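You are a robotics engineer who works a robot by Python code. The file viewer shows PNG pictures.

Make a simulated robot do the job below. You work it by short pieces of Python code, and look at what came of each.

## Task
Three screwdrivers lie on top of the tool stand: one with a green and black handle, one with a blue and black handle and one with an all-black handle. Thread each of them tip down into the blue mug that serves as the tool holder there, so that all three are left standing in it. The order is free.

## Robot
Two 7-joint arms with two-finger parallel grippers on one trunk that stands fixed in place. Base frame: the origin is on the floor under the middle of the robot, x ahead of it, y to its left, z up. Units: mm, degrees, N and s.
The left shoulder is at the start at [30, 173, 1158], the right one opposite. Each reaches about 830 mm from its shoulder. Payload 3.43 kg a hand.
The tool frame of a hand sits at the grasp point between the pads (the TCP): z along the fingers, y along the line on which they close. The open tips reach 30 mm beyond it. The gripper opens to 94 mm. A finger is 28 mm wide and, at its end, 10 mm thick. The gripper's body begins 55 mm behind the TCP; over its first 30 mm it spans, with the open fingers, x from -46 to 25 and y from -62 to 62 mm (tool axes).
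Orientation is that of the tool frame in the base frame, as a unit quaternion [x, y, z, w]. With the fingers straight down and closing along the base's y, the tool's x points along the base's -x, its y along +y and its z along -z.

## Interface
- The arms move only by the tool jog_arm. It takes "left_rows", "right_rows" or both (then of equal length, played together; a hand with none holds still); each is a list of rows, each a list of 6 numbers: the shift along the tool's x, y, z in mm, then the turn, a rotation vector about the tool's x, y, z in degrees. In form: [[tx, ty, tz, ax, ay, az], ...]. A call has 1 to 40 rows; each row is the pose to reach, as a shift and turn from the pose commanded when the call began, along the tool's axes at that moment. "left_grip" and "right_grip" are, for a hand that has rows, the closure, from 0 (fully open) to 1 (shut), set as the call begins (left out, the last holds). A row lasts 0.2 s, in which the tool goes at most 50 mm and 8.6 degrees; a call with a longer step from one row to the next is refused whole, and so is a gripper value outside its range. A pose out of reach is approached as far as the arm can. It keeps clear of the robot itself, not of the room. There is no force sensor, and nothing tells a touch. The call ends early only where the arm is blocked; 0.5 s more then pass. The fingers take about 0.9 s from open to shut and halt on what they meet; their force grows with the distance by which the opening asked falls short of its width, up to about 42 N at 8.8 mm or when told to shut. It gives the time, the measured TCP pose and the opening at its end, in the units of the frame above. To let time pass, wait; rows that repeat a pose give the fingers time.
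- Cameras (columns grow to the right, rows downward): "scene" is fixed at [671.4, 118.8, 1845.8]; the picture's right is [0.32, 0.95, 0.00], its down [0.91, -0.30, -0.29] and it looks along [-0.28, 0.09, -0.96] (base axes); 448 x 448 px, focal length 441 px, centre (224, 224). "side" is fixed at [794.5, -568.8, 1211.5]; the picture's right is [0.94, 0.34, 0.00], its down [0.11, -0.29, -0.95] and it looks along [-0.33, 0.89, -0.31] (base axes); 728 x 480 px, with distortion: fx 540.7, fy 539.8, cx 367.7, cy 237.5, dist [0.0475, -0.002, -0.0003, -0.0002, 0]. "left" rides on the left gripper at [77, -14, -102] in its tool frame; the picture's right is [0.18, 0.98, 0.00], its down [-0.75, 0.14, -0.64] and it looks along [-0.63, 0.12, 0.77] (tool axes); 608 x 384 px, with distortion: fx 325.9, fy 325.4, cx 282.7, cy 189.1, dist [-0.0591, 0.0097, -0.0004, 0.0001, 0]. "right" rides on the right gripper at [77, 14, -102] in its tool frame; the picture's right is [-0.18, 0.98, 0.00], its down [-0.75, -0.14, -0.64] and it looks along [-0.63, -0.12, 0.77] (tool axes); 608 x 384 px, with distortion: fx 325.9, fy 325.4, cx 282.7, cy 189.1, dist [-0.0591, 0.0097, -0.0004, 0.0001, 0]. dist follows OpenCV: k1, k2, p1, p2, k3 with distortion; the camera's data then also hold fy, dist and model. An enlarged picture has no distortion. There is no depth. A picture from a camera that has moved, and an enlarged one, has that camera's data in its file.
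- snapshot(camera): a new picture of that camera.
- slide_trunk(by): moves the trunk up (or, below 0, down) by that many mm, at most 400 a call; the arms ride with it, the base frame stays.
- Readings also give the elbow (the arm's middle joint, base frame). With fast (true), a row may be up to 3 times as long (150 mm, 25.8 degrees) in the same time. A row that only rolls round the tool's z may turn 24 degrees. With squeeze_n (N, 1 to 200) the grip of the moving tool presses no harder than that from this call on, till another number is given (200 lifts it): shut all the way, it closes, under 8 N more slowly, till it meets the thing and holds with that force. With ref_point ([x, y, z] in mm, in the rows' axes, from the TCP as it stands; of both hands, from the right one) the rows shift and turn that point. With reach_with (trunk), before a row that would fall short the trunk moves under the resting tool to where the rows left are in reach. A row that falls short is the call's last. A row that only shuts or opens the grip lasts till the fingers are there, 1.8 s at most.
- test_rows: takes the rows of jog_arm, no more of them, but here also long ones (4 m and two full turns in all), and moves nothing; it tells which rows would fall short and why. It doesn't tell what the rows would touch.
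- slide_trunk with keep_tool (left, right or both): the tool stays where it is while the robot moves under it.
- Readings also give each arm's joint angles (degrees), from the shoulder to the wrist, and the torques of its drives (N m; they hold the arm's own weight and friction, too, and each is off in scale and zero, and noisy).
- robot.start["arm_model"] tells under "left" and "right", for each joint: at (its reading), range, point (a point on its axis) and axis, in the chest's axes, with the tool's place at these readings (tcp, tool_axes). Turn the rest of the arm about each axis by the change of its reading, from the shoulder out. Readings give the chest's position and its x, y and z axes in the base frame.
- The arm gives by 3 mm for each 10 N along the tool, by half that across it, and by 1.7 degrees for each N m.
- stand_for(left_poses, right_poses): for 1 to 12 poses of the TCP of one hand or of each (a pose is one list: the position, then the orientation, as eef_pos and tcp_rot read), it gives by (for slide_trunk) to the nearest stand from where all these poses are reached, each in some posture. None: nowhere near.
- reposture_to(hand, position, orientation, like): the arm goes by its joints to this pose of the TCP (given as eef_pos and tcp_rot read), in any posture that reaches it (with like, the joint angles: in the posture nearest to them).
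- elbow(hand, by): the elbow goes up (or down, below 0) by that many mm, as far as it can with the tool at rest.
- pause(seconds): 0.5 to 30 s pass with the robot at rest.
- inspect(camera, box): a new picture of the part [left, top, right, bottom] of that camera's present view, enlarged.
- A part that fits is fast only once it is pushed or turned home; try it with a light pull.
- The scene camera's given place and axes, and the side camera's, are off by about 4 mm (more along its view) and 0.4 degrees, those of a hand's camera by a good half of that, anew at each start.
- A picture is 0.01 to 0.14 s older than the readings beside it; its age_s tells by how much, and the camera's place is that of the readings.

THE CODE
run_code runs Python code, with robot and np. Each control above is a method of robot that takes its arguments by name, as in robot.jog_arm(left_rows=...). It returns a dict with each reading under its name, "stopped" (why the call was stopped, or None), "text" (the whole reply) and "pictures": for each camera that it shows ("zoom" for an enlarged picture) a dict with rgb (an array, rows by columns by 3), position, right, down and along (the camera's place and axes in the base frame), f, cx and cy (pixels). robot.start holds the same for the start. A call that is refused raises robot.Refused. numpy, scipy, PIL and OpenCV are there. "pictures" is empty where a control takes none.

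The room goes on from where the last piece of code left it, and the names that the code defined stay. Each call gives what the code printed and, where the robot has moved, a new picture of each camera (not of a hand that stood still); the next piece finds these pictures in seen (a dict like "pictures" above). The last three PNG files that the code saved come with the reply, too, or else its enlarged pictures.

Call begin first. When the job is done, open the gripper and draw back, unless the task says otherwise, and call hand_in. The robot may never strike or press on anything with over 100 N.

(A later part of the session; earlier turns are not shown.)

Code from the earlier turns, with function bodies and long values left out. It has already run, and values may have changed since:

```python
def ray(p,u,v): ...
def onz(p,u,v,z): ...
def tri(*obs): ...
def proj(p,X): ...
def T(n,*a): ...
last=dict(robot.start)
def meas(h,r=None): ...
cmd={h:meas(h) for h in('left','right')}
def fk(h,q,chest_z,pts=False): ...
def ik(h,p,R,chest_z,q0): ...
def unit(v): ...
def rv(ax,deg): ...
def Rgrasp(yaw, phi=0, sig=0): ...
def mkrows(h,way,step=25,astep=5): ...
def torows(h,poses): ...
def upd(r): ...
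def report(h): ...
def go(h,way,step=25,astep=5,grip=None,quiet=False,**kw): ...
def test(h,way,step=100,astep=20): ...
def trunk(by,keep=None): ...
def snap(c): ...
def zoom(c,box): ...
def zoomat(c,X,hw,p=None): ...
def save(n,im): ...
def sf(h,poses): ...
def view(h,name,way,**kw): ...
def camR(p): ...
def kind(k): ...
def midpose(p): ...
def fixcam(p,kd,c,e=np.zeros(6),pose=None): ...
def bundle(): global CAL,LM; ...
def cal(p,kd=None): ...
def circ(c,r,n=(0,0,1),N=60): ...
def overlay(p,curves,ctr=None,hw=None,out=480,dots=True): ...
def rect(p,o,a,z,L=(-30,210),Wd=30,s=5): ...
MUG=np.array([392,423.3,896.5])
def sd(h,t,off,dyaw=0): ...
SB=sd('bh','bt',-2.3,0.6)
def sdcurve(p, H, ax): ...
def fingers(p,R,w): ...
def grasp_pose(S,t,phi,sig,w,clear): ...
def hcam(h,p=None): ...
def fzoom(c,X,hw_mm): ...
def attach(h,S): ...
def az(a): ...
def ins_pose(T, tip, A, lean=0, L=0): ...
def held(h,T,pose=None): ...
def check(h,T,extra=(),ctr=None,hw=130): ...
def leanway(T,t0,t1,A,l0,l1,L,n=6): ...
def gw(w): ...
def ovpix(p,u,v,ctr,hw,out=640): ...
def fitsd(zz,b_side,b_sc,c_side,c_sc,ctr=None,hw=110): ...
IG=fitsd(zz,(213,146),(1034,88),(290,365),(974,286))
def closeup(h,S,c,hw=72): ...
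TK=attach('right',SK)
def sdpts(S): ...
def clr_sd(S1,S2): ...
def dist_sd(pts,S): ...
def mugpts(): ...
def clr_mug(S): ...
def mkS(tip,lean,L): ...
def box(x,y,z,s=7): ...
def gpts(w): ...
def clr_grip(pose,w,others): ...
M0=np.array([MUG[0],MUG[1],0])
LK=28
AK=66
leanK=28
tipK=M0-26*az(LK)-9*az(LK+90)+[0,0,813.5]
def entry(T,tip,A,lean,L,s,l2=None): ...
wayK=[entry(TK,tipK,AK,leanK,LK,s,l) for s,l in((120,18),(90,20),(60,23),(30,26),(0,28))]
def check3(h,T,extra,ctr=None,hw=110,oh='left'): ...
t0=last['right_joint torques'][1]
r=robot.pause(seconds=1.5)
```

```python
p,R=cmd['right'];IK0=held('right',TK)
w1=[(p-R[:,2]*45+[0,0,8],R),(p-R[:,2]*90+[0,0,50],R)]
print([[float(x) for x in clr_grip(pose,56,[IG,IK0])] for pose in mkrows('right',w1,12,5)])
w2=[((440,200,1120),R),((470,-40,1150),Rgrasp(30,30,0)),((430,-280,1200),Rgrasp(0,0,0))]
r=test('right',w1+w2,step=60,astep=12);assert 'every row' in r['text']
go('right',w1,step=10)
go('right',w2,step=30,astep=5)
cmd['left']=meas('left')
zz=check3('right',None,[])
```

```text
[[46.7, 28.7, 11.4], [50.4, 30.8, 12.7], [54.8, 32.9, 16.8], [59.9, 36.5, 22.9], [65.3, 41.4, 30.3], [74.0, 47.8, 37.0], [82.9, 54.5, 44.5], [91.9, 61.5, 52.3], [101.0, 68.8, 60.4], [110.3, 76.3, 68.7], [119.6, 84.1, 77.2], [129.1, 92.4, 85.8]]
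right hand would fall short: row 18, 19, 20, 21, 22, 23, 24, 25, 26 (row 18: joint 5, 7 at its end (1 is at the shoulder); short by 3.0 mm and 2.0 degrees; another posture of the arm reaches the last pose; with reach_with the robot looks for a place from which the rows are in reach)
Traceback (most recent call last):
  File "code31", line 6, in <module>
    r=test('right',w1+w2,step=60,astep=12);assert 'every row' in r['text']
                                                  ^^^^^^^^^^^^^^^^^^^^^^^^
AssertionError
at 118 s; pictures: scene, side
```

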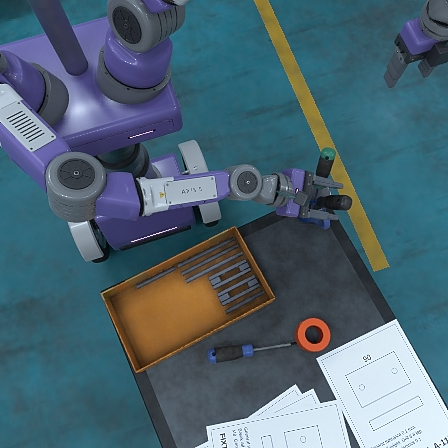

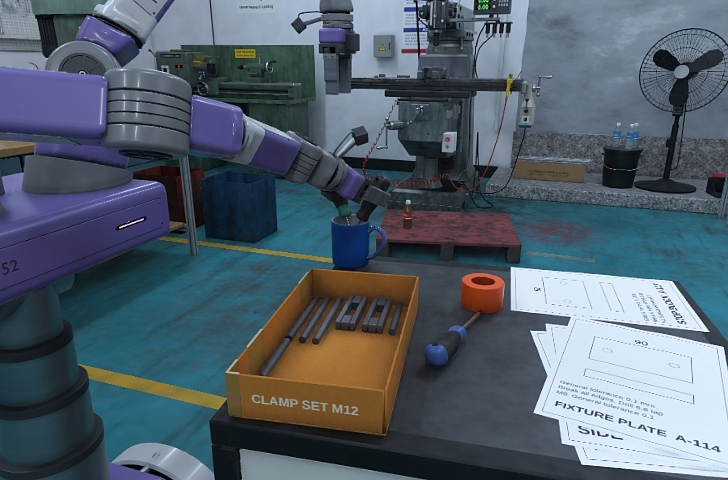

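```python
w2=[((450,200,1150),R)]
r=test('right',w1+w2,step=60,astep=12);assert 'every row' in r['text']
go('right',w1,step=10)
go('right',w2,step=25,astep=5)
r=robot.pause(seconds=1);upd(r)
cmd['left']=meas('left')
zz=check3('right',None,[])
```

```text
every row is in reach
right pos [ 403.   343.5 1052.7] err [-2.8  0.9  1.3] roterr [-0.   0.1 -0.3] w 56.2 q [-6.0, 82.1, 56.1, 97.5, -146.1, 28.1, -87.6] chest 1163.9
right pos [ 447.1  199.7 1150. ] err [-2.9 -0.3  0. ] roterr [-0.   0.1 -0.3] w 56.2 q [8.1, 51.7, 52.2, 110.4, -129.8, 7.8, -89.9] chest 1163.9
at 125 s; pictures: scene, right, side, ov.png, hand.png
```

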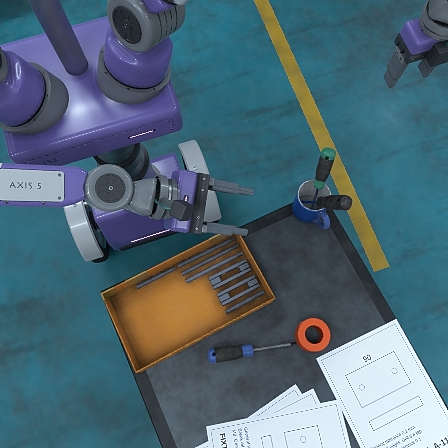

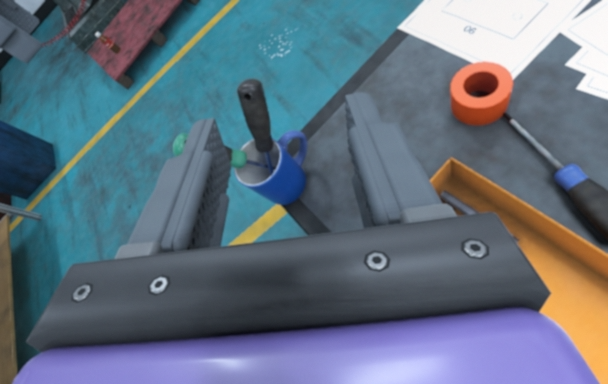

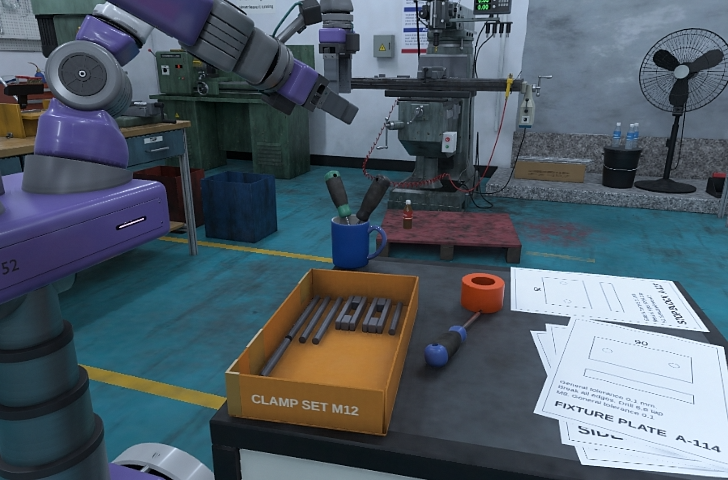

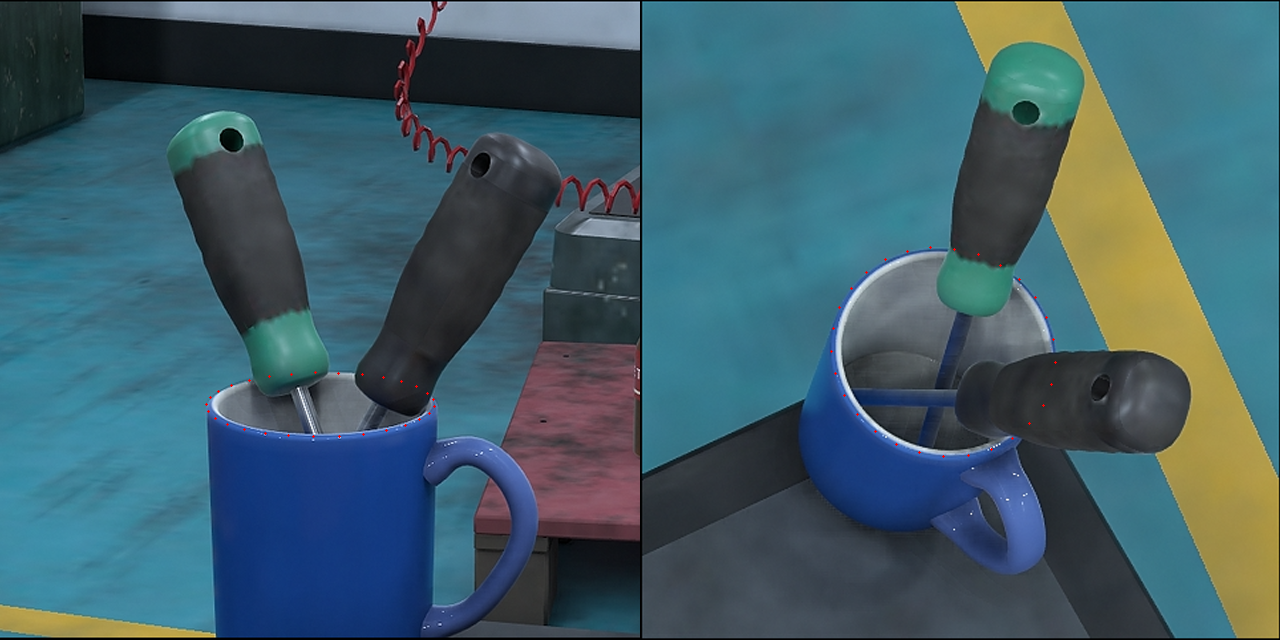

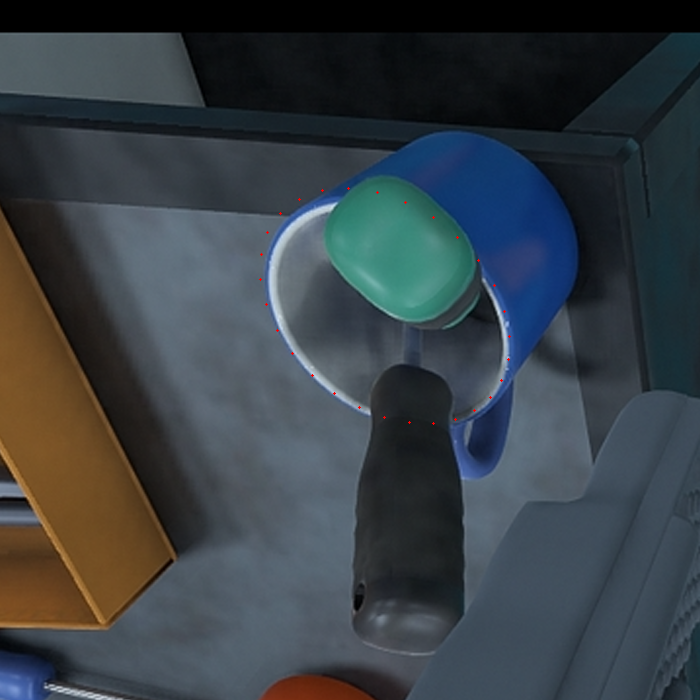

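```python
IK=fitsd(zz,(514,170),(1147,402),(395,383),(982,399))
print('black-green',clr_sd(IK,IG),'rim',clr_mug(IK))
r=robot.reposture_to(hand='right',position=[430,-280,1220],orientation=[0,1,0,0],like=[-3.6,10,-13,95,-18,70,0]);upd(r);print(r['stopped']);cmd['right']=meas('right');cmd['left']=meas('left');report('right')
pb,Rb,d=grasp_pose(SB,28,18,7,46,2.5);print(pb,d,np.linalg.norm(pb-Rb[:,2]*205-[30,173.4,1040]))
TB0=dict(H=Rb.T@(SB['H']-pb),ax=Rb.T@SB['ax'])
for L in(-105,-90,-75):
  for off in(-14,-10,-6,0,8,14):
    for rho in(26,):
        tip=M0-rho*az(L)+off*az(L+90)+[0,0,812]
        lean=max(l for l in np.arange(10,36,.5) if clr_mug(mkS(tip,l,L))>2.5)
        S=mkS(tip,lean,L);print(L,off,rho,lean,round(clr_sd(S,IG),1),round(clr_sd(S,IK),1),[[float(x) for x in clr_grip(ins_pose(TB0,tip,A,lean,L),56,[IG,IK])] for A in(0,25,50)])
```

```text
len 84.1735707707585 [0.4, 0.4] [1.3, 1.3] H [451.1 451.5 974.9] tip-mug [-20.8 -29.6 813.6] lean 31.452442998707284 az 35.9297173578092
black-green 9.25062284790523 rim 2.0094352798875117
None
right pos [ 428.4 -280.  1220. ] err [0. 0. 0.] roterr [0. 0. 0.] w 56.2 q [-5.6, 11.9, -8.5, 89.6, -18.5, 78.2, 1.2] chest 1162.0
[655.2 113.6 839.1] 23.49518621576932 602.1970745216538
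-105 -14 26 27.0 8.7 16.3 [[40.8, 15.3, 53.9], [40.2, 16.9, 62.6], [41.5, 26.6, 54.8]]
-105 -10 26 28.0 6.6 12.2 [[40.6, 18.5, 51.6], [40.1, 20.1, 61.9], [41.2, 28.7, 55.6]]
-105 -6 26 28.0 3.7 8.5 [[40.6, 19.6, 48.5], [40.5, 21.4, 59.2], [41.7, 28.7, 55.3]]
-105 0 26 28.5 -0.2 2.8 [[40.9, 22.8, 44.6], [41.3, 24.7, 55.6], [42.4, 30.4, 55.9]]
-105 8 26 28.0 -2.7 -2.8 [[41.8, 25.3, 38.3], [43.0, 28.0, 49.8], [44.4, 31.3, 55.9]]
-105 14 26 27.0 -1.6 -3.0 [[42.9, 24.8, 33.0], [44.6, 30.3, 44.7], [46.5, 31.6, 53.0]]
-90 -14 26 27.0 10.4 14.2 [[41.6, 22.9, 45.7], [40.4, 24.2, 57.8], [40.4, 30.7, 54.1]]
-90 -10 26 28.0 7.8 10.3 [[41.3, 26.1, 43.0], [40.3, 27.1, 55.3], [40.3, 32.6, 54.5]]
-90 -6 26 28.0 4.5 6.9 [[41.0, 27.2, 39.7], [40.5, 28.3, 52.0], [40.8, 32.5, 53.8]]
-90 0 26 28.5 -0.1 1.6 [[40.9, 30.1, 35.3], [41.0, 31.6, 47.8], [41.6, 34.1, 53.9]]
-90 8 26 28.0 -2.7 -3.0 [[41.2, 25.2, 28.7], [42.3, 34.7, 41.3], [43.5, 34.8, 50.8]]
-90 14 26 27.0 -0.5 -3.1 [[41.8, 20.1, 23.2], [43.6, 34.2, 35.9], [45.4, 34.8, 45.4]]
-75 -14 26 27.0 11.8 11.8 [[42.6, 29.9, 36.1], [41.0, 30.5, 49.7], [40.2, 34.2, 52.9]]
-75 -10 26 28.0 8.7 8.1 [[42.0, 32.0, 33.0], [40.8, 33.4, 46.7], [40.1, 36.0, 52.9]]
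-75 -6 26 28.0 5.1 5.1 [[41.4, 29.6, 29.5], [40.7, 34.5, 43.2], [40.5, 35.9, 51.9]]
-75 0 26 28.5 0.1 0.3 [[40.9, 27.4, 24.7], [40.9, 37.7, 38.5], [41.2, 37.4, 48.7]]
-75 8 26 28.0 -2.6 -3.1 [[40.7, 23.0, 17.9], [41.6, 37.7, 31.6], [42.7, 37.8, 41.7]]
-75 14 26 27.0 0.5 -2.9 [[40.9, 19.2, 12.6], [42.5, 36.8, 25.9], [44.3, 37.6, 36.1]]
at 128 s; pictures: scene, right, side
```

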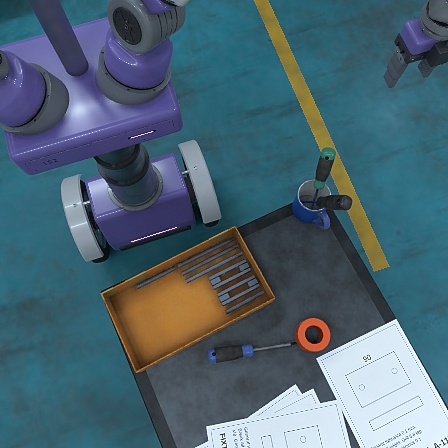

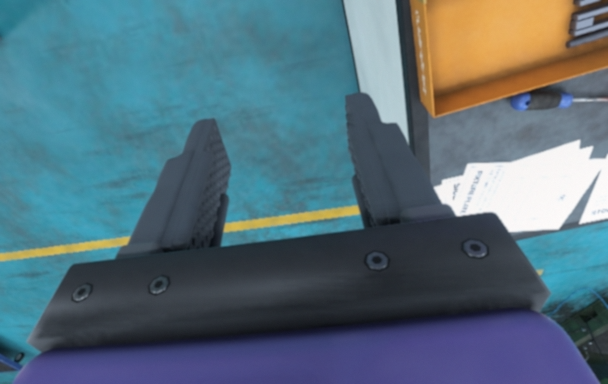

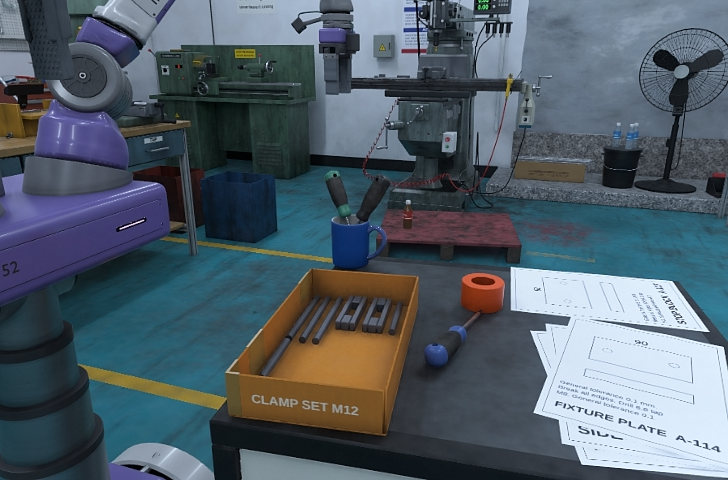

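```python
way=[((450,400,1170),Rgrasp(20,0,0)),((560,150,1060),Rgrasp(60,10,5))]
r=test('left',way,step=60,astep=12);assert 'every row' in r['text']
go('left',way,step=28,astep=5,grip=gw(47))
trunk(1060-last['chest position'][2],'left');report('left')
way=[(pb-Rb[:,2]*90,Rb),(pb-Rb[:,2]*45,Rb)]
r=test('left',way+[(pb,Rb)],step=50,astep=12);assert 'every row' in r['text']
go('left',way,step=15,astep=4)
r=robot.pause(seconds=0.5);upd(r);report('left');print('fk',fk('left',last['left_joint angles'],last['chest position'][2])[0]-cmd['left'][0])
closeup('left',SB,SB['H']+28*SB['ax']+[-15,0,30],80)
```

```text
every row is in reach
left pos [ 558.   149.5 1057.3] err [-2.  -0.5 -2.7] roterr [0.2 0.4 0.2] w 46.6 q [-25.0, 43.9, -25.2, 84.0, -13.2, 49.6, 74.3] chest 1162.0
left pos [ 559.6  148.5 1058.4] err [-0.4 -1.5 -1.6] roterr [0.1 0.2 0. ] w 46.6 q [-27.9, 37.7, -25.0, 74.3, -13.5, 65.6, 72.3] chest 1060.0
every row is in reach
left pos [646.9  98.5 878.3] err [-0.7 -2.3 -3.3] roterr [0.  0.4 0. ] w 46.6 q [-23.2, 74.0, -29.8, 45.8, -10.5, 62.1, 98.3] chest 1060.0
left pos [646.9  98.3 878.7] err [-0.7 -2.5 -2.9] roterr [0.  0.4 0. ] w 46.6 q [-23.3, 73.9, -29.8, 45.9, -10.5, 62.1, 98.3] chest 1060.0
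fk [-0.3 -2.5 -2. ]
at 139 s; pictures: scene, right, left, side, hand.png, ov.png
```

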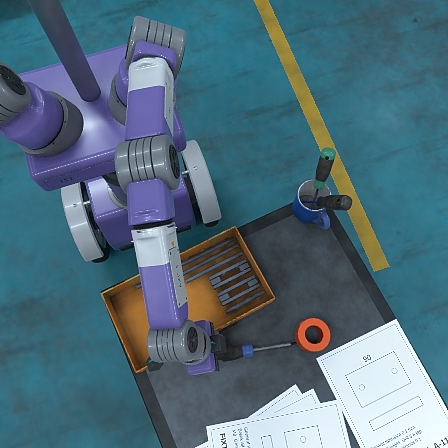

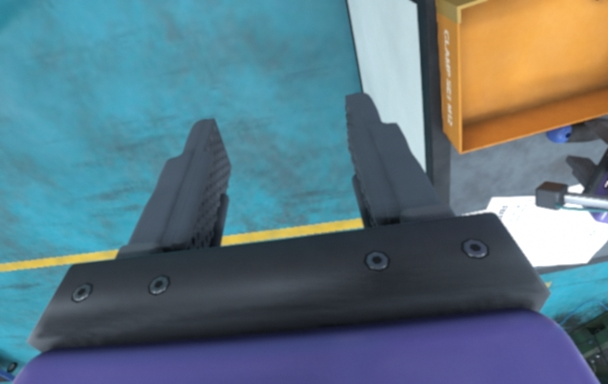

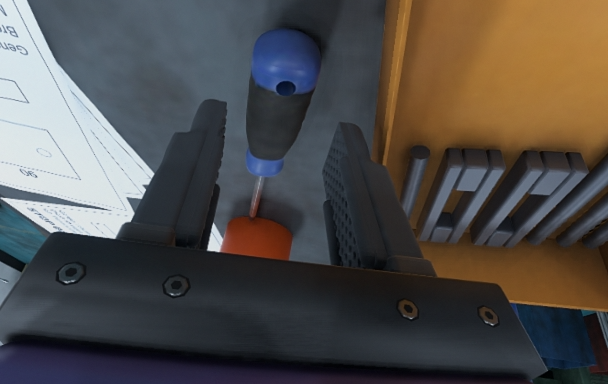

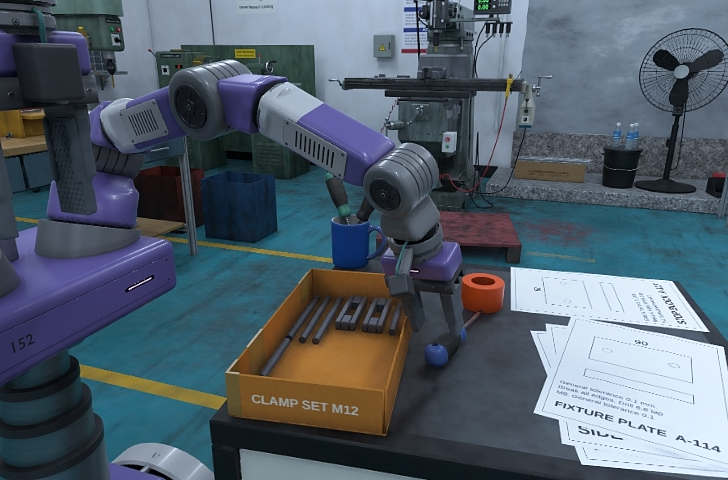

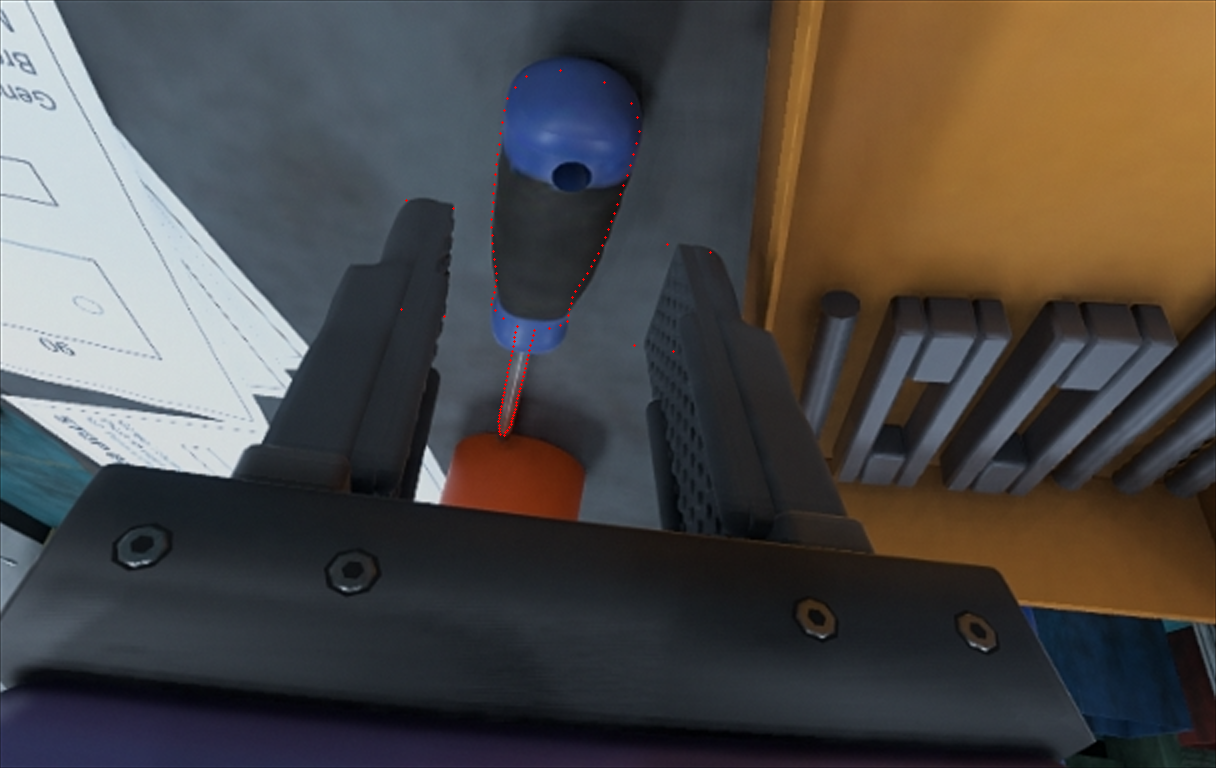

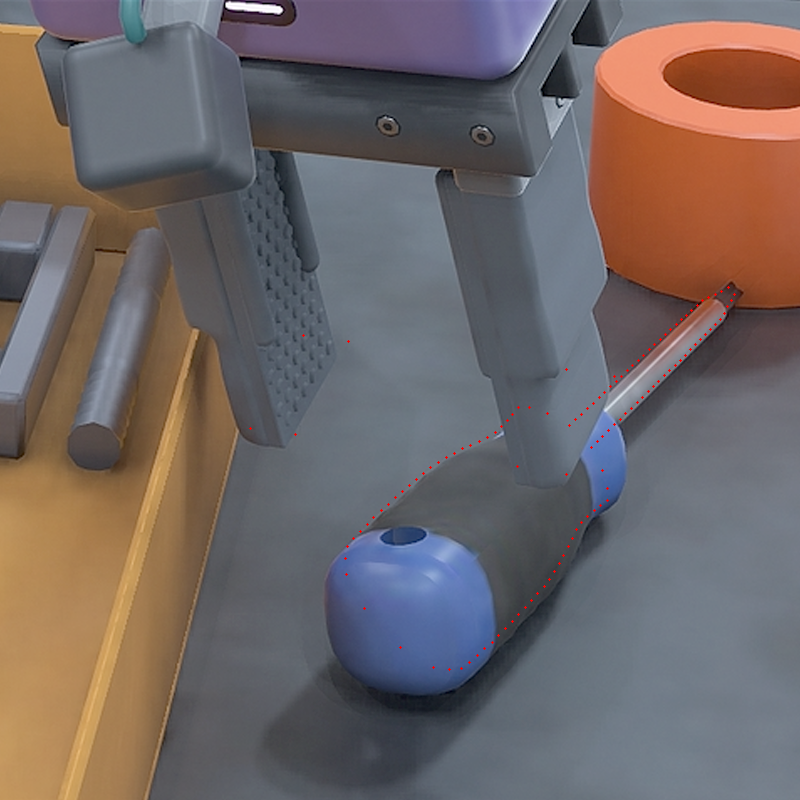

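```python
nw=unit([260.8+74.1,634.5-581.7,0])
def clr_tray(pose,w):
    X=pose[0]+gpts(w)@pose[1].T
    d=(X-LM['tFR'])@nw;h=X[:,2]-860.5
    return float(np.round(np.where((d<0)&(h<0),np.maximum(d,h),np.hypot(np.maximum(d,0),np.maximum(h,0))).min(),1))
print('now',clr_tray(meas('left'),46.6))
for t in(28,35):
  for phi,sig in((18,7),(18,4),(10,4),(10,7)):
    for w in(46,41):
        p_,R_,d=grasp_pose(SB,t,phi,sig,w,2.5)
        print(t,phi,sig,w,round(np.linalg.norm(p_-R_[:,2]*205-[30,173.4,1060])),[clr_tray((p_-R_[:,2]*s,R_),w) for s in(0,10,20,30)],[clr_tray((p_+[0,0,s],R_),w) for s in(10,20,30)])
```

```text
now 4.2
28 18 7 46 603 [1.6, 1.6, 1.6, 1.6] [3.7, 5.8, 7.9]
28 18 7 41 603 [3.7, 3.7, 3.7, 3.7] [5.8, 7.9, 10.1]
28 18 4 46 614 [4.0, 4.0, 4.0, 4.0] [5.6, 7.3, 8.9]
28 18 4 41 614 [6.3, 6.3, 6.3, 6.3] [8.0, 9.7, 11.3]
28 10 4 46 614 [6.1, 6.1, 6.1, 6.1] [7.3, 8.6, 9.8]
28 10 4 41 614 [8.5, 8.5, 8.5, 8.5] [9.7, 10.9, 12.2]
28 10 7 46 602 [3.7, 3.7, 3.7, 3.7] [5.4, 7.1, 8.8]
28 10 7 41 602 [6.1, 6.1, 6.1, 6.1] [7.8, 9.5, 11.2]
35 18 7 46 603 [3.5, 3.5, 3.5, 3.5] [5.6, 7.7, 9.9]
35 18 7 41 603 [5.6, 5.6, 5.6, 5.6] [7.8, 10.0, 12.2]
35 18 4 46 614 [6.1, 6.1, 6.1, 6.1] [7.8, 9.5, 11.2]
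35 18 4 41 614 [8.3, 8.3, 8.3, 8.3] [10.0, 11.7, 13.5]
35 10 4 46 614 [8.3, 8.3, 8.3, 8.3] [9.6, 10.8, 12.0]
35 10 4 41 614 [10.7, 10.7, 10.7, 10.7] [11.9, 13.2, 14.4]
35 10 7 46 602 [5.9, 5.9, 5.9, 5.9] [7.6, 9.3, 11.0]
35 10 7 41 602 [8.3, 8.3, 8.3, 8.3] [10.0, 11.7, 13.4]
at 139 s; pictures: none, as the robot has not moved
```

```python
cmd['left']=(cmd['left'][0]+[-0.9,-2.3,-2.5],cmd['left'][1])
pb,Rb,d=grasp_pose(SB,33,15,4.5,43,2.5);print(pb,d,clr_tray((pb,Rb),43))
way=[(pb+[0,0,42],Rb),(pb+[0,0,6],Rb)]
r=test('left',way+[(pb,Rb)],step=20,astep=12);assert 'every row' in r['text']
go('left',way,step=6,astep=1.5,grip=gw(43))
r=robot.pause(seconds=0.5);upd(r);report('left');print(last['left_joint torques'])
closeup('left',SB,SB['H']+28*SB['ax']+[-15,0,30],80)
```

```text
[657.4 119.9 837.5] 21.64755690957122 7.4
every row is in reach
left pos [655.  120.7 842.9] err [-2.4  0.8 -0.6] roterr [-0.2  0.3 -0.3] w 42.7 q [-16.7, 78.7, -27.3, 37.9, -8.6, 64.3, 93.6] chest 1060.0
left pos [654.8 120.8 842.9] err [-2.6  0.9 -0.6] roterr [-0.2  0.3 -0.3] w 42.7 q [-16.7, 78.7, -27.3, 38.0, -8.6, 64.3, 93.5] chest 1060.0
[-7.32, -26.28, 0.05, -5.55, -0.23, -0.1, -0.11]
at 142 s; pictures: scene, left, side, hand.png, ov.png
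```

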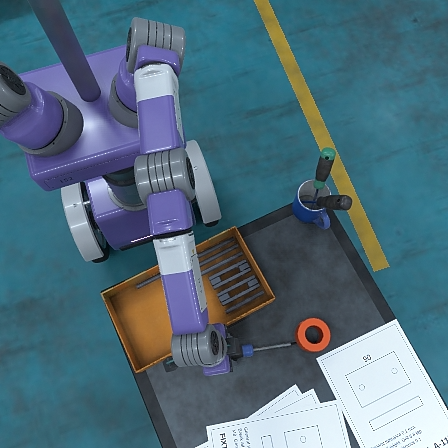

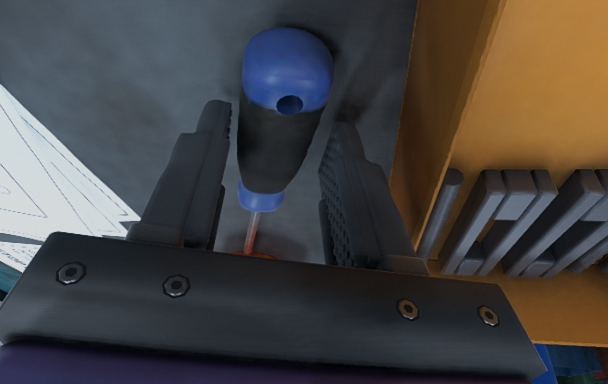

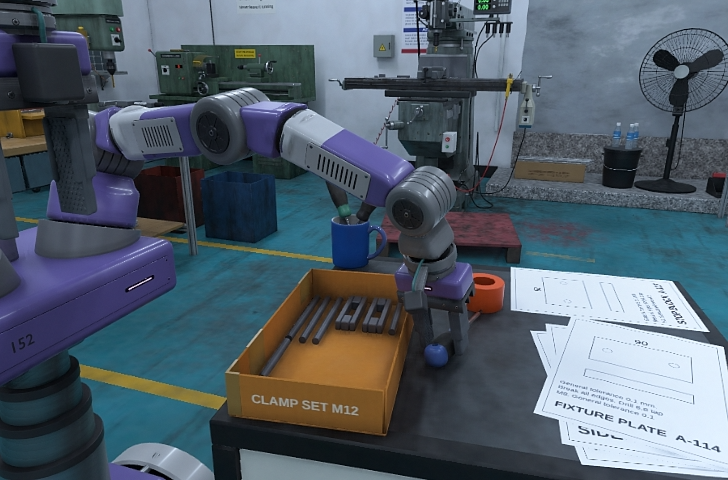

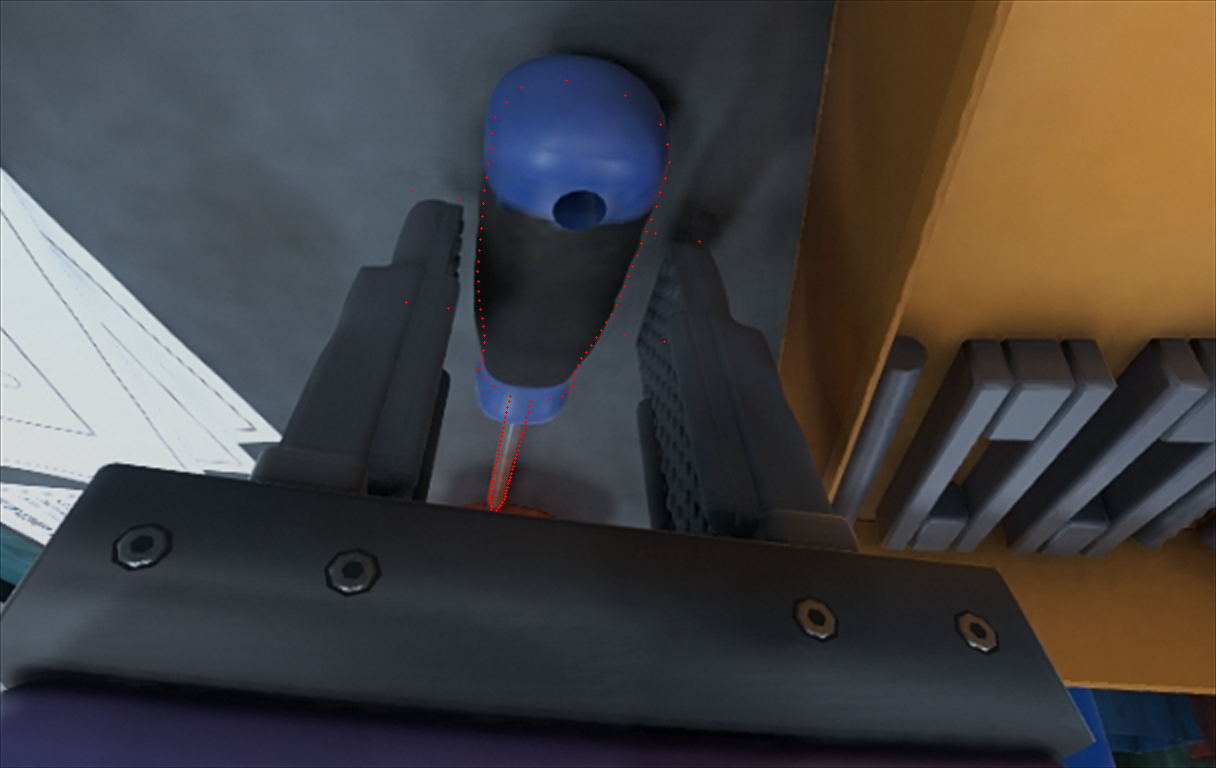

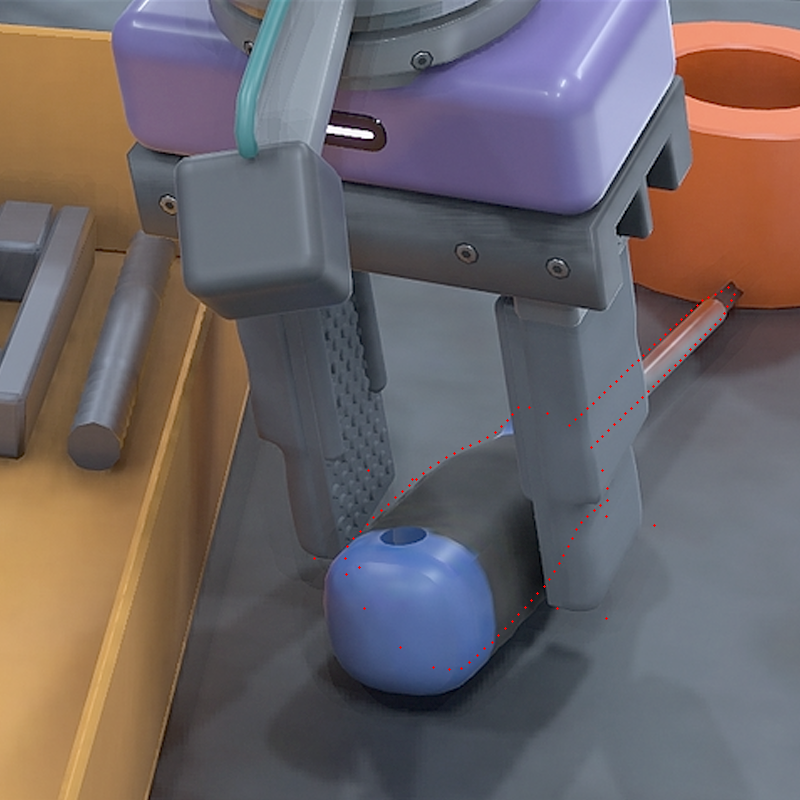

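```python
cmd['left']=(cmd['left'][0]+[-2,0.6,-0.5],cmd['left'][1])
go('left',[(pb,Rb)],step=2)
go('left',[(pb,Rb)],grip=1.0,squeeze_n=38);r=robot.pause(seconds=0.7);upd(r);report('left');print(last['left_joint torques'])
assert 29<last['left_width']<36
TB=attach('left',SB);print(TB['H'],np.round(TB['ax'],3))
go('left',[(pb+[0,-2,5],Rb),(pb+[1,-6,15],Rb),(pb+[1,-8,70],Rb)],step=5)
S=held('left',TB)
closeup('left',S,S['H']+70*S['ax'],120)
```

```text
left pos [657.7 121.4 838.2] err [0.3 1.5 0.7] roterr [-0.2  0.3 -0.3] w 42.7 q [-15.9, 80.3, -27.2, 35.2, -8.5, 65.4, 93.3] chest 1060.0
left pos [657.7 121.4 838.1] err [0.3 1.5 0.6] roterr [-0.2  0.3 -0.3] w 32.2 q [-15.9, 80.2, -27.2, 35.2, -8.5, 65.3, 93.3] chest 1060.0
left pos [657.7 121.4 838.1] err [0.3 1.5 0.6] roterr [-0.2  0.3 -0.3] w 32.2 q [-15.9, 80.2, -27.2, 35.2, -8.5, 65.4, 93.3] chest 1060.0
[-7.5, -25.98, -0.05, -5.72, -0.22, -0.03, -0.18]
[32.   0.  11.2] [-0.9  0.   0.3]
left pos [660.2 113.1 906.8] err [ 1.8  1.2 -0.7] roterr [ 0.   0.2 -0.3] w 32.2 q [-18.0, 76.5, -27.3, 30.6, -8.6, 74.1, 92.3] chest 1060.0
at 148 s; pictures: scene, left, side, hand.png, ov.png
```

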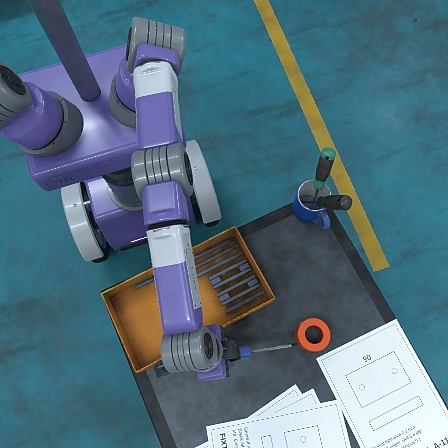

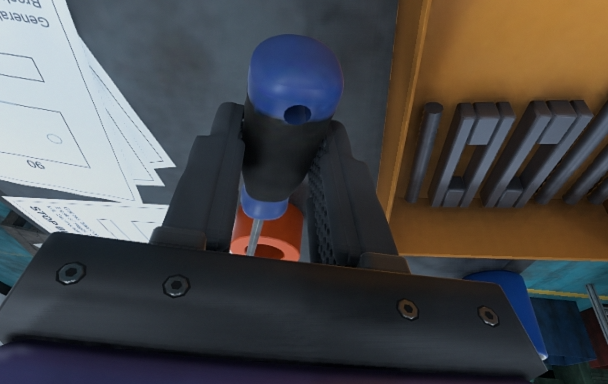

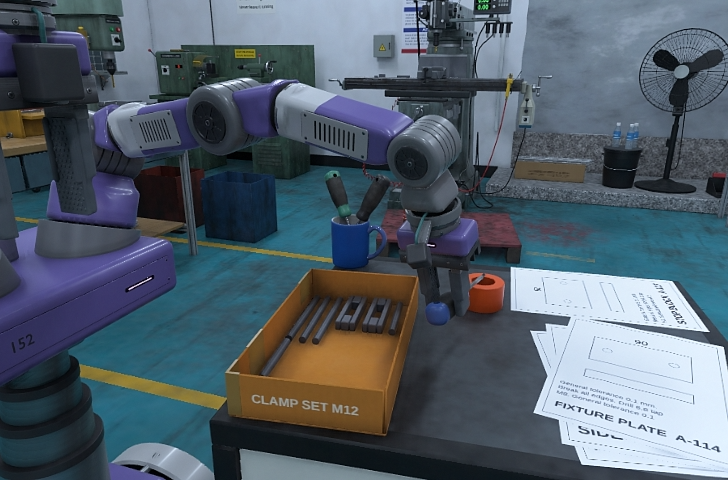

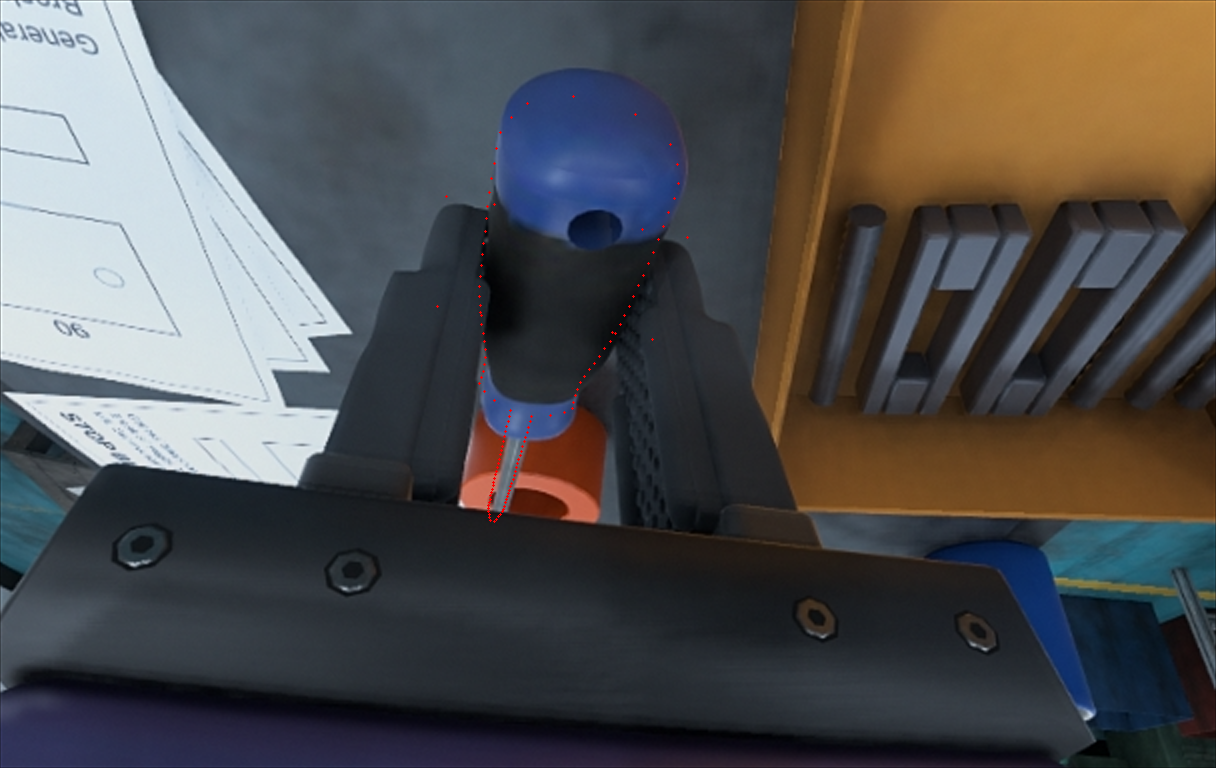

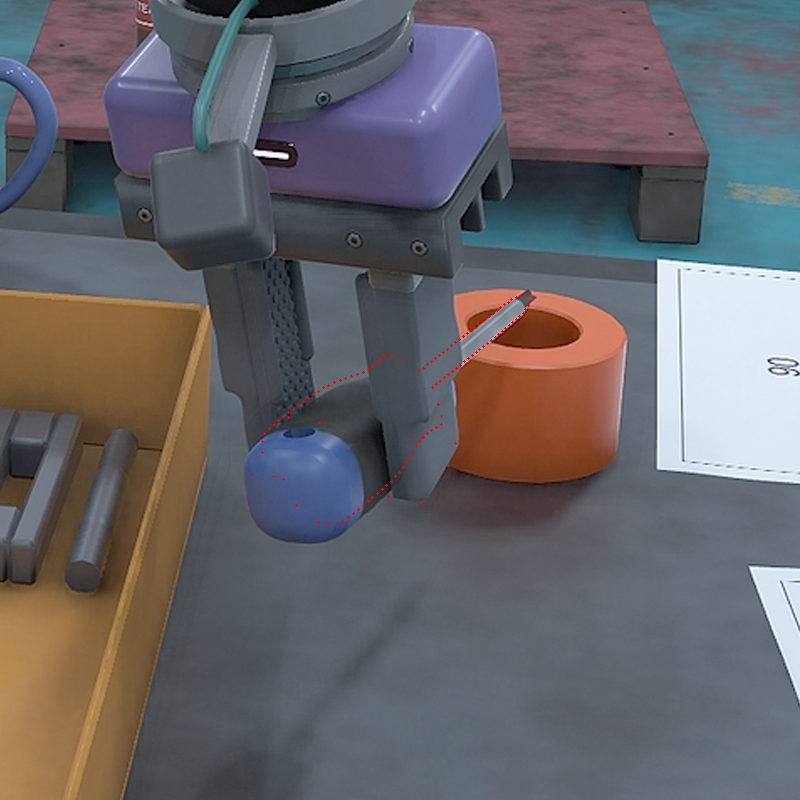

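```python
p=cmd['left'][0]
go('left',[(p+[-15,0,60],Rb),(p+[-90,20,190],Rb)],step=18)
trunk(1250-last['chest position'][2],'left');report('left')
LB=-85;leanB=28
tipB=M0-26*az(LB)-8*az(LB+90)+[0,0,812.5]
SBf=mkS(tipB,leanB,LB);print(clr_sd(SBf,IG),clr_sd(SBf,IK),clr_mug(SBf))
def planB(A):
    w=[entry(TB,tipB,A,leanB,LB,s,l) for s,l in((120,18),(90,20),(60,23),(30,26),(0,28))]
    mid=ins_pose(TB,[500,290,960],A,10,A)
    return [mid,(w[0][0]+[0,0,15],w[0][1])]+w
for A in(-30,-15,0,15,30,45,60):
    f=planB(A);p_,R_=f[-1]
    r=robot.test_rows(left_rows=torows('left',mkrows('left',f+[(p_-R_[:,2]*45,R_),(p_-R_[:,2]*55+[0,0,90],R_)],70,14)))
    q=last['left_joint angles']
    for pose in mkrows('left',f,50,10): q,e=ik('left',*pose,1250,q)
    print(A,[float(x) for x in clr_grip(f[-1],56,[IG,IK])],[float(x) for x in clr_grip((p_-R_[:,2]*45,R_),56,[IG,IK])],'wrist',p_-R_[:,2]*205,q,round(e,1),r['text'][:230])
```

```text
left pos [ 570.   132.9 1099.3] err [1.6 1.  1.8] roterr [ 0.1  0.1 -0.3] w 32.2 q [-33.3, 45.0, -31.6, 59.6, -13.3, 79.0, 91.2] chest 1060.0
left pos [ 570.9  134.5 1098.7] err [2.5 2.6 1.2] roterr [ 0.1  0.1 -0.3] w 32.2 q [-28.9, 54.9, -30.2, 78.5, -13.6, 50.4, 98.1] chest 1249.6
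6.31468821496549 8.073204417977719 3.4185453389537903
-30 [37.1, 4.4, 20.8] [61.3, 16.2, 54.3] wrist [ 206.1  435.2 1071.5] [108.4  69.7  59.6 122.2  16.5  -2.4  27.1] 0.0 every row is in reach
-15 [36.4, 7.0, 25.5] [60.4, 20.5, 66.4] wrist [ 184.1  389.1 1048.1] [108.1  71.9  52.7 128.7 -38.3 -24.6  80.9] 0.0 every row is in reach
0 [35.8, 23.6, 33.2] [59.8, 29.9, 77.3] wrist [ 176.2  339.8 1022.4] [123.8 104.7  64.  132.1 -14.2 -29.4  31.5] 0.0 left hand would fall short: row 12, 13, 20 (row 12: joint 4 at its end (1 is at the shoulder); short by 39.0 mm and 6.0 degrees; the last pose is in reach with the trunk moved by -300.0 mm; with reach_with the robot looks for a pl
15 [35.2, 25.6, 41.7] [59.3, 39.3, 84.1] wrist [182.9 290.7 996. ] [109.7  94.9  48.5 131.8 -46.1 -58.9  71.4] 0.0 left hand would fall short: row 12, 13, 14, 15, 21 (row 12: joint 4 at its end (1 is at the shoulder); short by 16.0 mm and 2.0 degrees; the last pose is in reach with the trunk moved by -350.0 mm; with reach_with the robot looks 
30 [34.8, 25.2, 48.0] [58.8, 51.0, 88.2] wrist [203.9 245.  970.9] [  12.6   80.2  -24.1  127.8   21.3 -113.   170. ] 7.7 left hand would fall short: row 13, 14, 19, 20, 21 (row 13: joint 4 at its end (1 is at the shoulder); short by 48.0 mm and 9.0 degrees; no clear posture reaches the last pose from here; it does with the tool turned by [5.0, -4.0,
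45 [34.9, 26.9, 49.6] [58.1, 62.8, 89.1] wrist [237.6 206.  948.7] [  13.    81.5  -15.   120.4   37.7 -113.   170. ] 15.6 left hand would fall short: row 18, 19, 20, 21 (row 18: joint 6, 7 at its end (1 is at the shoulder); short by 33.0 mm and 2.0 degrees; another posture of the arm reaches the last pose; with reach_with the robot looks for a place 
60 [35.6, 32.4, 44.9] [57.2, 74.0, 85.2] wrist [281.7 176.2 930.9] [  12.7   83.8   -8.8  110.1   52.6 -113.   170. ] 21.2 left hand would fall short: row 17, 18, 19, 20, 21, 22 (row 17: joint 6, 7 at its end (1 is at the shoulder); short by 22.0 mm and 2.0 degrees; another posture of the arm reaches the last pose; with reach_with the robot looks for
at 154 s; pictures: scene, right, left, side
```

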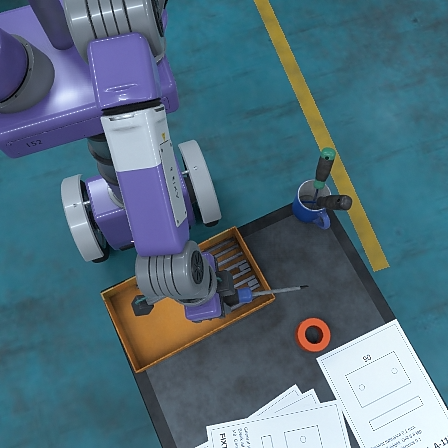

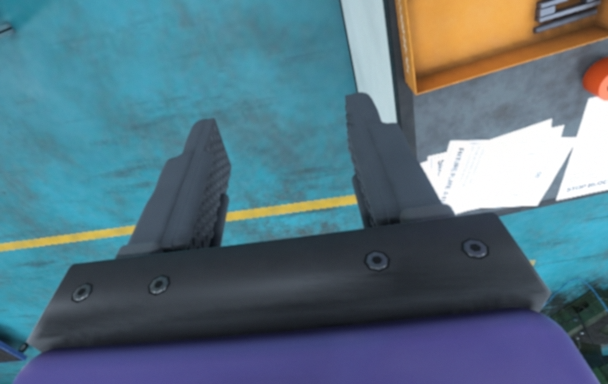

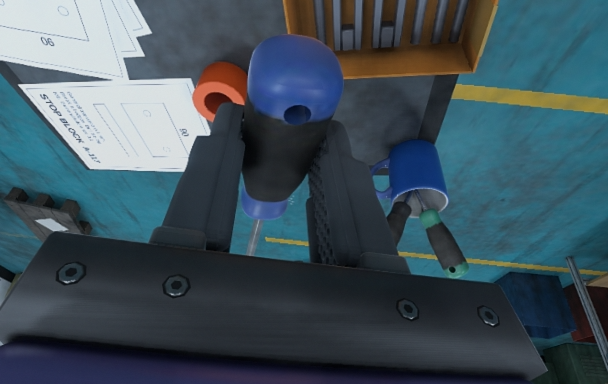

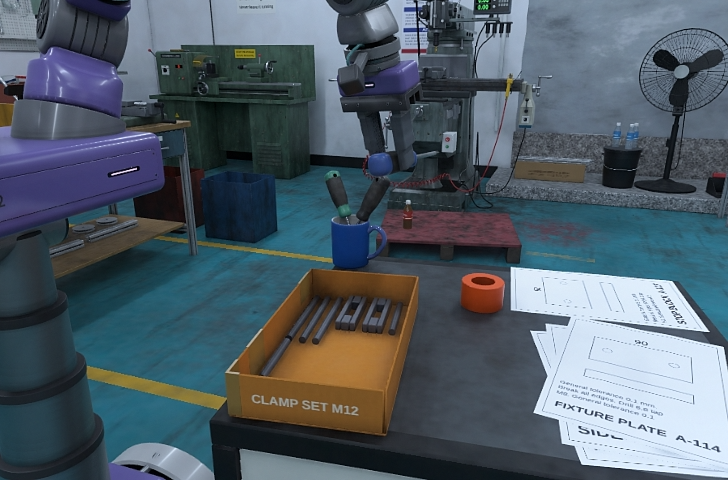

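```python
trunk(1288-last['chest position'][2],'left');report('left');print(last['trunk travel left (down, up)'])
def planB(A0,A1,L,off=-8):
    tip=M0-26*az(L)+off*az(L+90)+[0,0,812.5]
    w=[entry(TB,tip,A0+(A1-A0)*f,leanB,L,s,l) for s,l,f in((115,22,0),(90,23,.15),(60,25,.5),(30,27,.85),(0,28,1))]
    mid=ins_pose(TB,[520,300,960],A0+15,15,A0)
    p_,R_=w[-1]
    return [mid,(w[0][0]+[0,0,12],w[0][1])]+w,[(p_-R_[:,2]*42,R_)],tip
for L in(-85,-70):
  for A0,A1 in((-30,-5),(-25,5),(-25,15),(-10,5),(0,20),(10,30)):
    f,back,tip=planB(A0,A1,L)
    r=robot.test_rows(left_rows=torows('left',mkrows('left',f+back,70,14)))
    q=last['left_joint angles'];cl=[];qs=[]
    for pose in mkrows('left',f,40,8):
        q,e=ik('left',*pose,1288,q);cl.append(clr_grip(pose,33,[IG,IK]));qs.append(q)
    print(L,A0,A1,np.min(cl,0),np.array(clr_grip(f[-1],50,[IG,IK])),np.array(clr_grip(back[0],50,[IG,IK])),'q4max',np.max(qs,0)[3].round(),q,r['text'][:130])
```

```text
left pos [ 569.2  132.4 1097.8] err [0.8 0.5 0.3] roterr [ 0.   0.2 -0.3] w 32.2 q [-27.6, 58.7, -29.9, 79.2, -13.3, 46.0, 99.2] chest 1286.3
[-405.0, 5.0]
-85 -30 -5 [34.5 19.4 34.3] [35.2 19.4 31.3] [57.3 29.5 71.4] q4max 133.0 [104.6  79.7  44.2 125.4 -47.7 -40.   85.6] every row is in reach
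-85 -25 5 [34.4 31.  37.8] [34.9 25.6 36.3] [56.9 33.8 77.7] q4max 136.0 [ 89.5  75.4  29.2 126.  -48.  -66.8  98. ] every row is in reach
-85 -25 15 [34.3 33.5 41.7] [34.6 27.7 41.6] [56.5 39.8 81. ] q4max 136.0 [ 88.9  82.5  29.8 125.  -47.1 -78.2  95. ] every row is in reach
-85 -10 5 [34.4 31.  37.8] [34.9 25.6 36.3] [56.9 33.8 77.7] q4max 144.0 [ 52.   67.6  -5.6 126.  -35.8 -93.3 127.2] every row is in reach
-85 0 20 [34.3 34.3 43.5] [34.5 28.5 43.7] [56.3 43.2 82.4] q4max 145.0 [  46.8   76.    -3.8  124.   -20.6 -109.7  131.4] every row is in reach
-85 10 30 [34.3 33.5 45.5] [34.5 27.4 47.2] [55.9 50.4 84.8] q4max 145.0 [  58.9   82.1   10.8  120.8  -25.  -113.   119. ] left hand would fall short: row 13 (row 13: joint 4 at its end (1 is at the shoulder); short by 27.0 mm and 4.0 degrees; another p
-70 -30 -5 [34.9 15.1 25.8] [35.8 15.1 21.6] [58.2 31.  60.8] q4max 131.0 [ 94.6  71.1  40.5 127.3 -33.5 -45.2  87.4] every row is in reach
-70 -25 5 [34.6 28.2 29. ] [35.4 28.2 26.5] [57.5 36.5 67.7] q4max 134.0 [ 82.8  70.1  29.  128.4 -34.1 -66.9  97.8] every row is in reach
-70 -25 15 [34.5 36.9 32.8] [35.1 31.5 32. ] [57.1 41.2 73.8] q4max 136.0 [ 81.4  77.   29.4 127.7 -32.7 -80.2  95.4] every row is in reach
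-70 -10 5 [34.6 28.2 29. ] [35.4 28.2 26.5] [57.5 36.5 67.7] q4max 141.0 [ 47.1  63.   -5.3 128.4 -27.  -85.5 129.3] every row is in reach
-70 0 20 [34.4 38.2 34.9] [34.9 32.6 34.8] [56.9 44.1 76. ] q4max 145.0 [  30.7   73.   -13.3  126.7   -3.5 -103.8  144.7] every row is in reach
-70 10 30 [34.3 38.5 38.8] [34.6 32.8 39. ] [56.5 50.6 78.6] q4max 145.0 [  22.2   78.8  -14.9  123.4   14.4 -108.3  155.5] every row is in reach
at 156 s; pictures: scene, right, side
```

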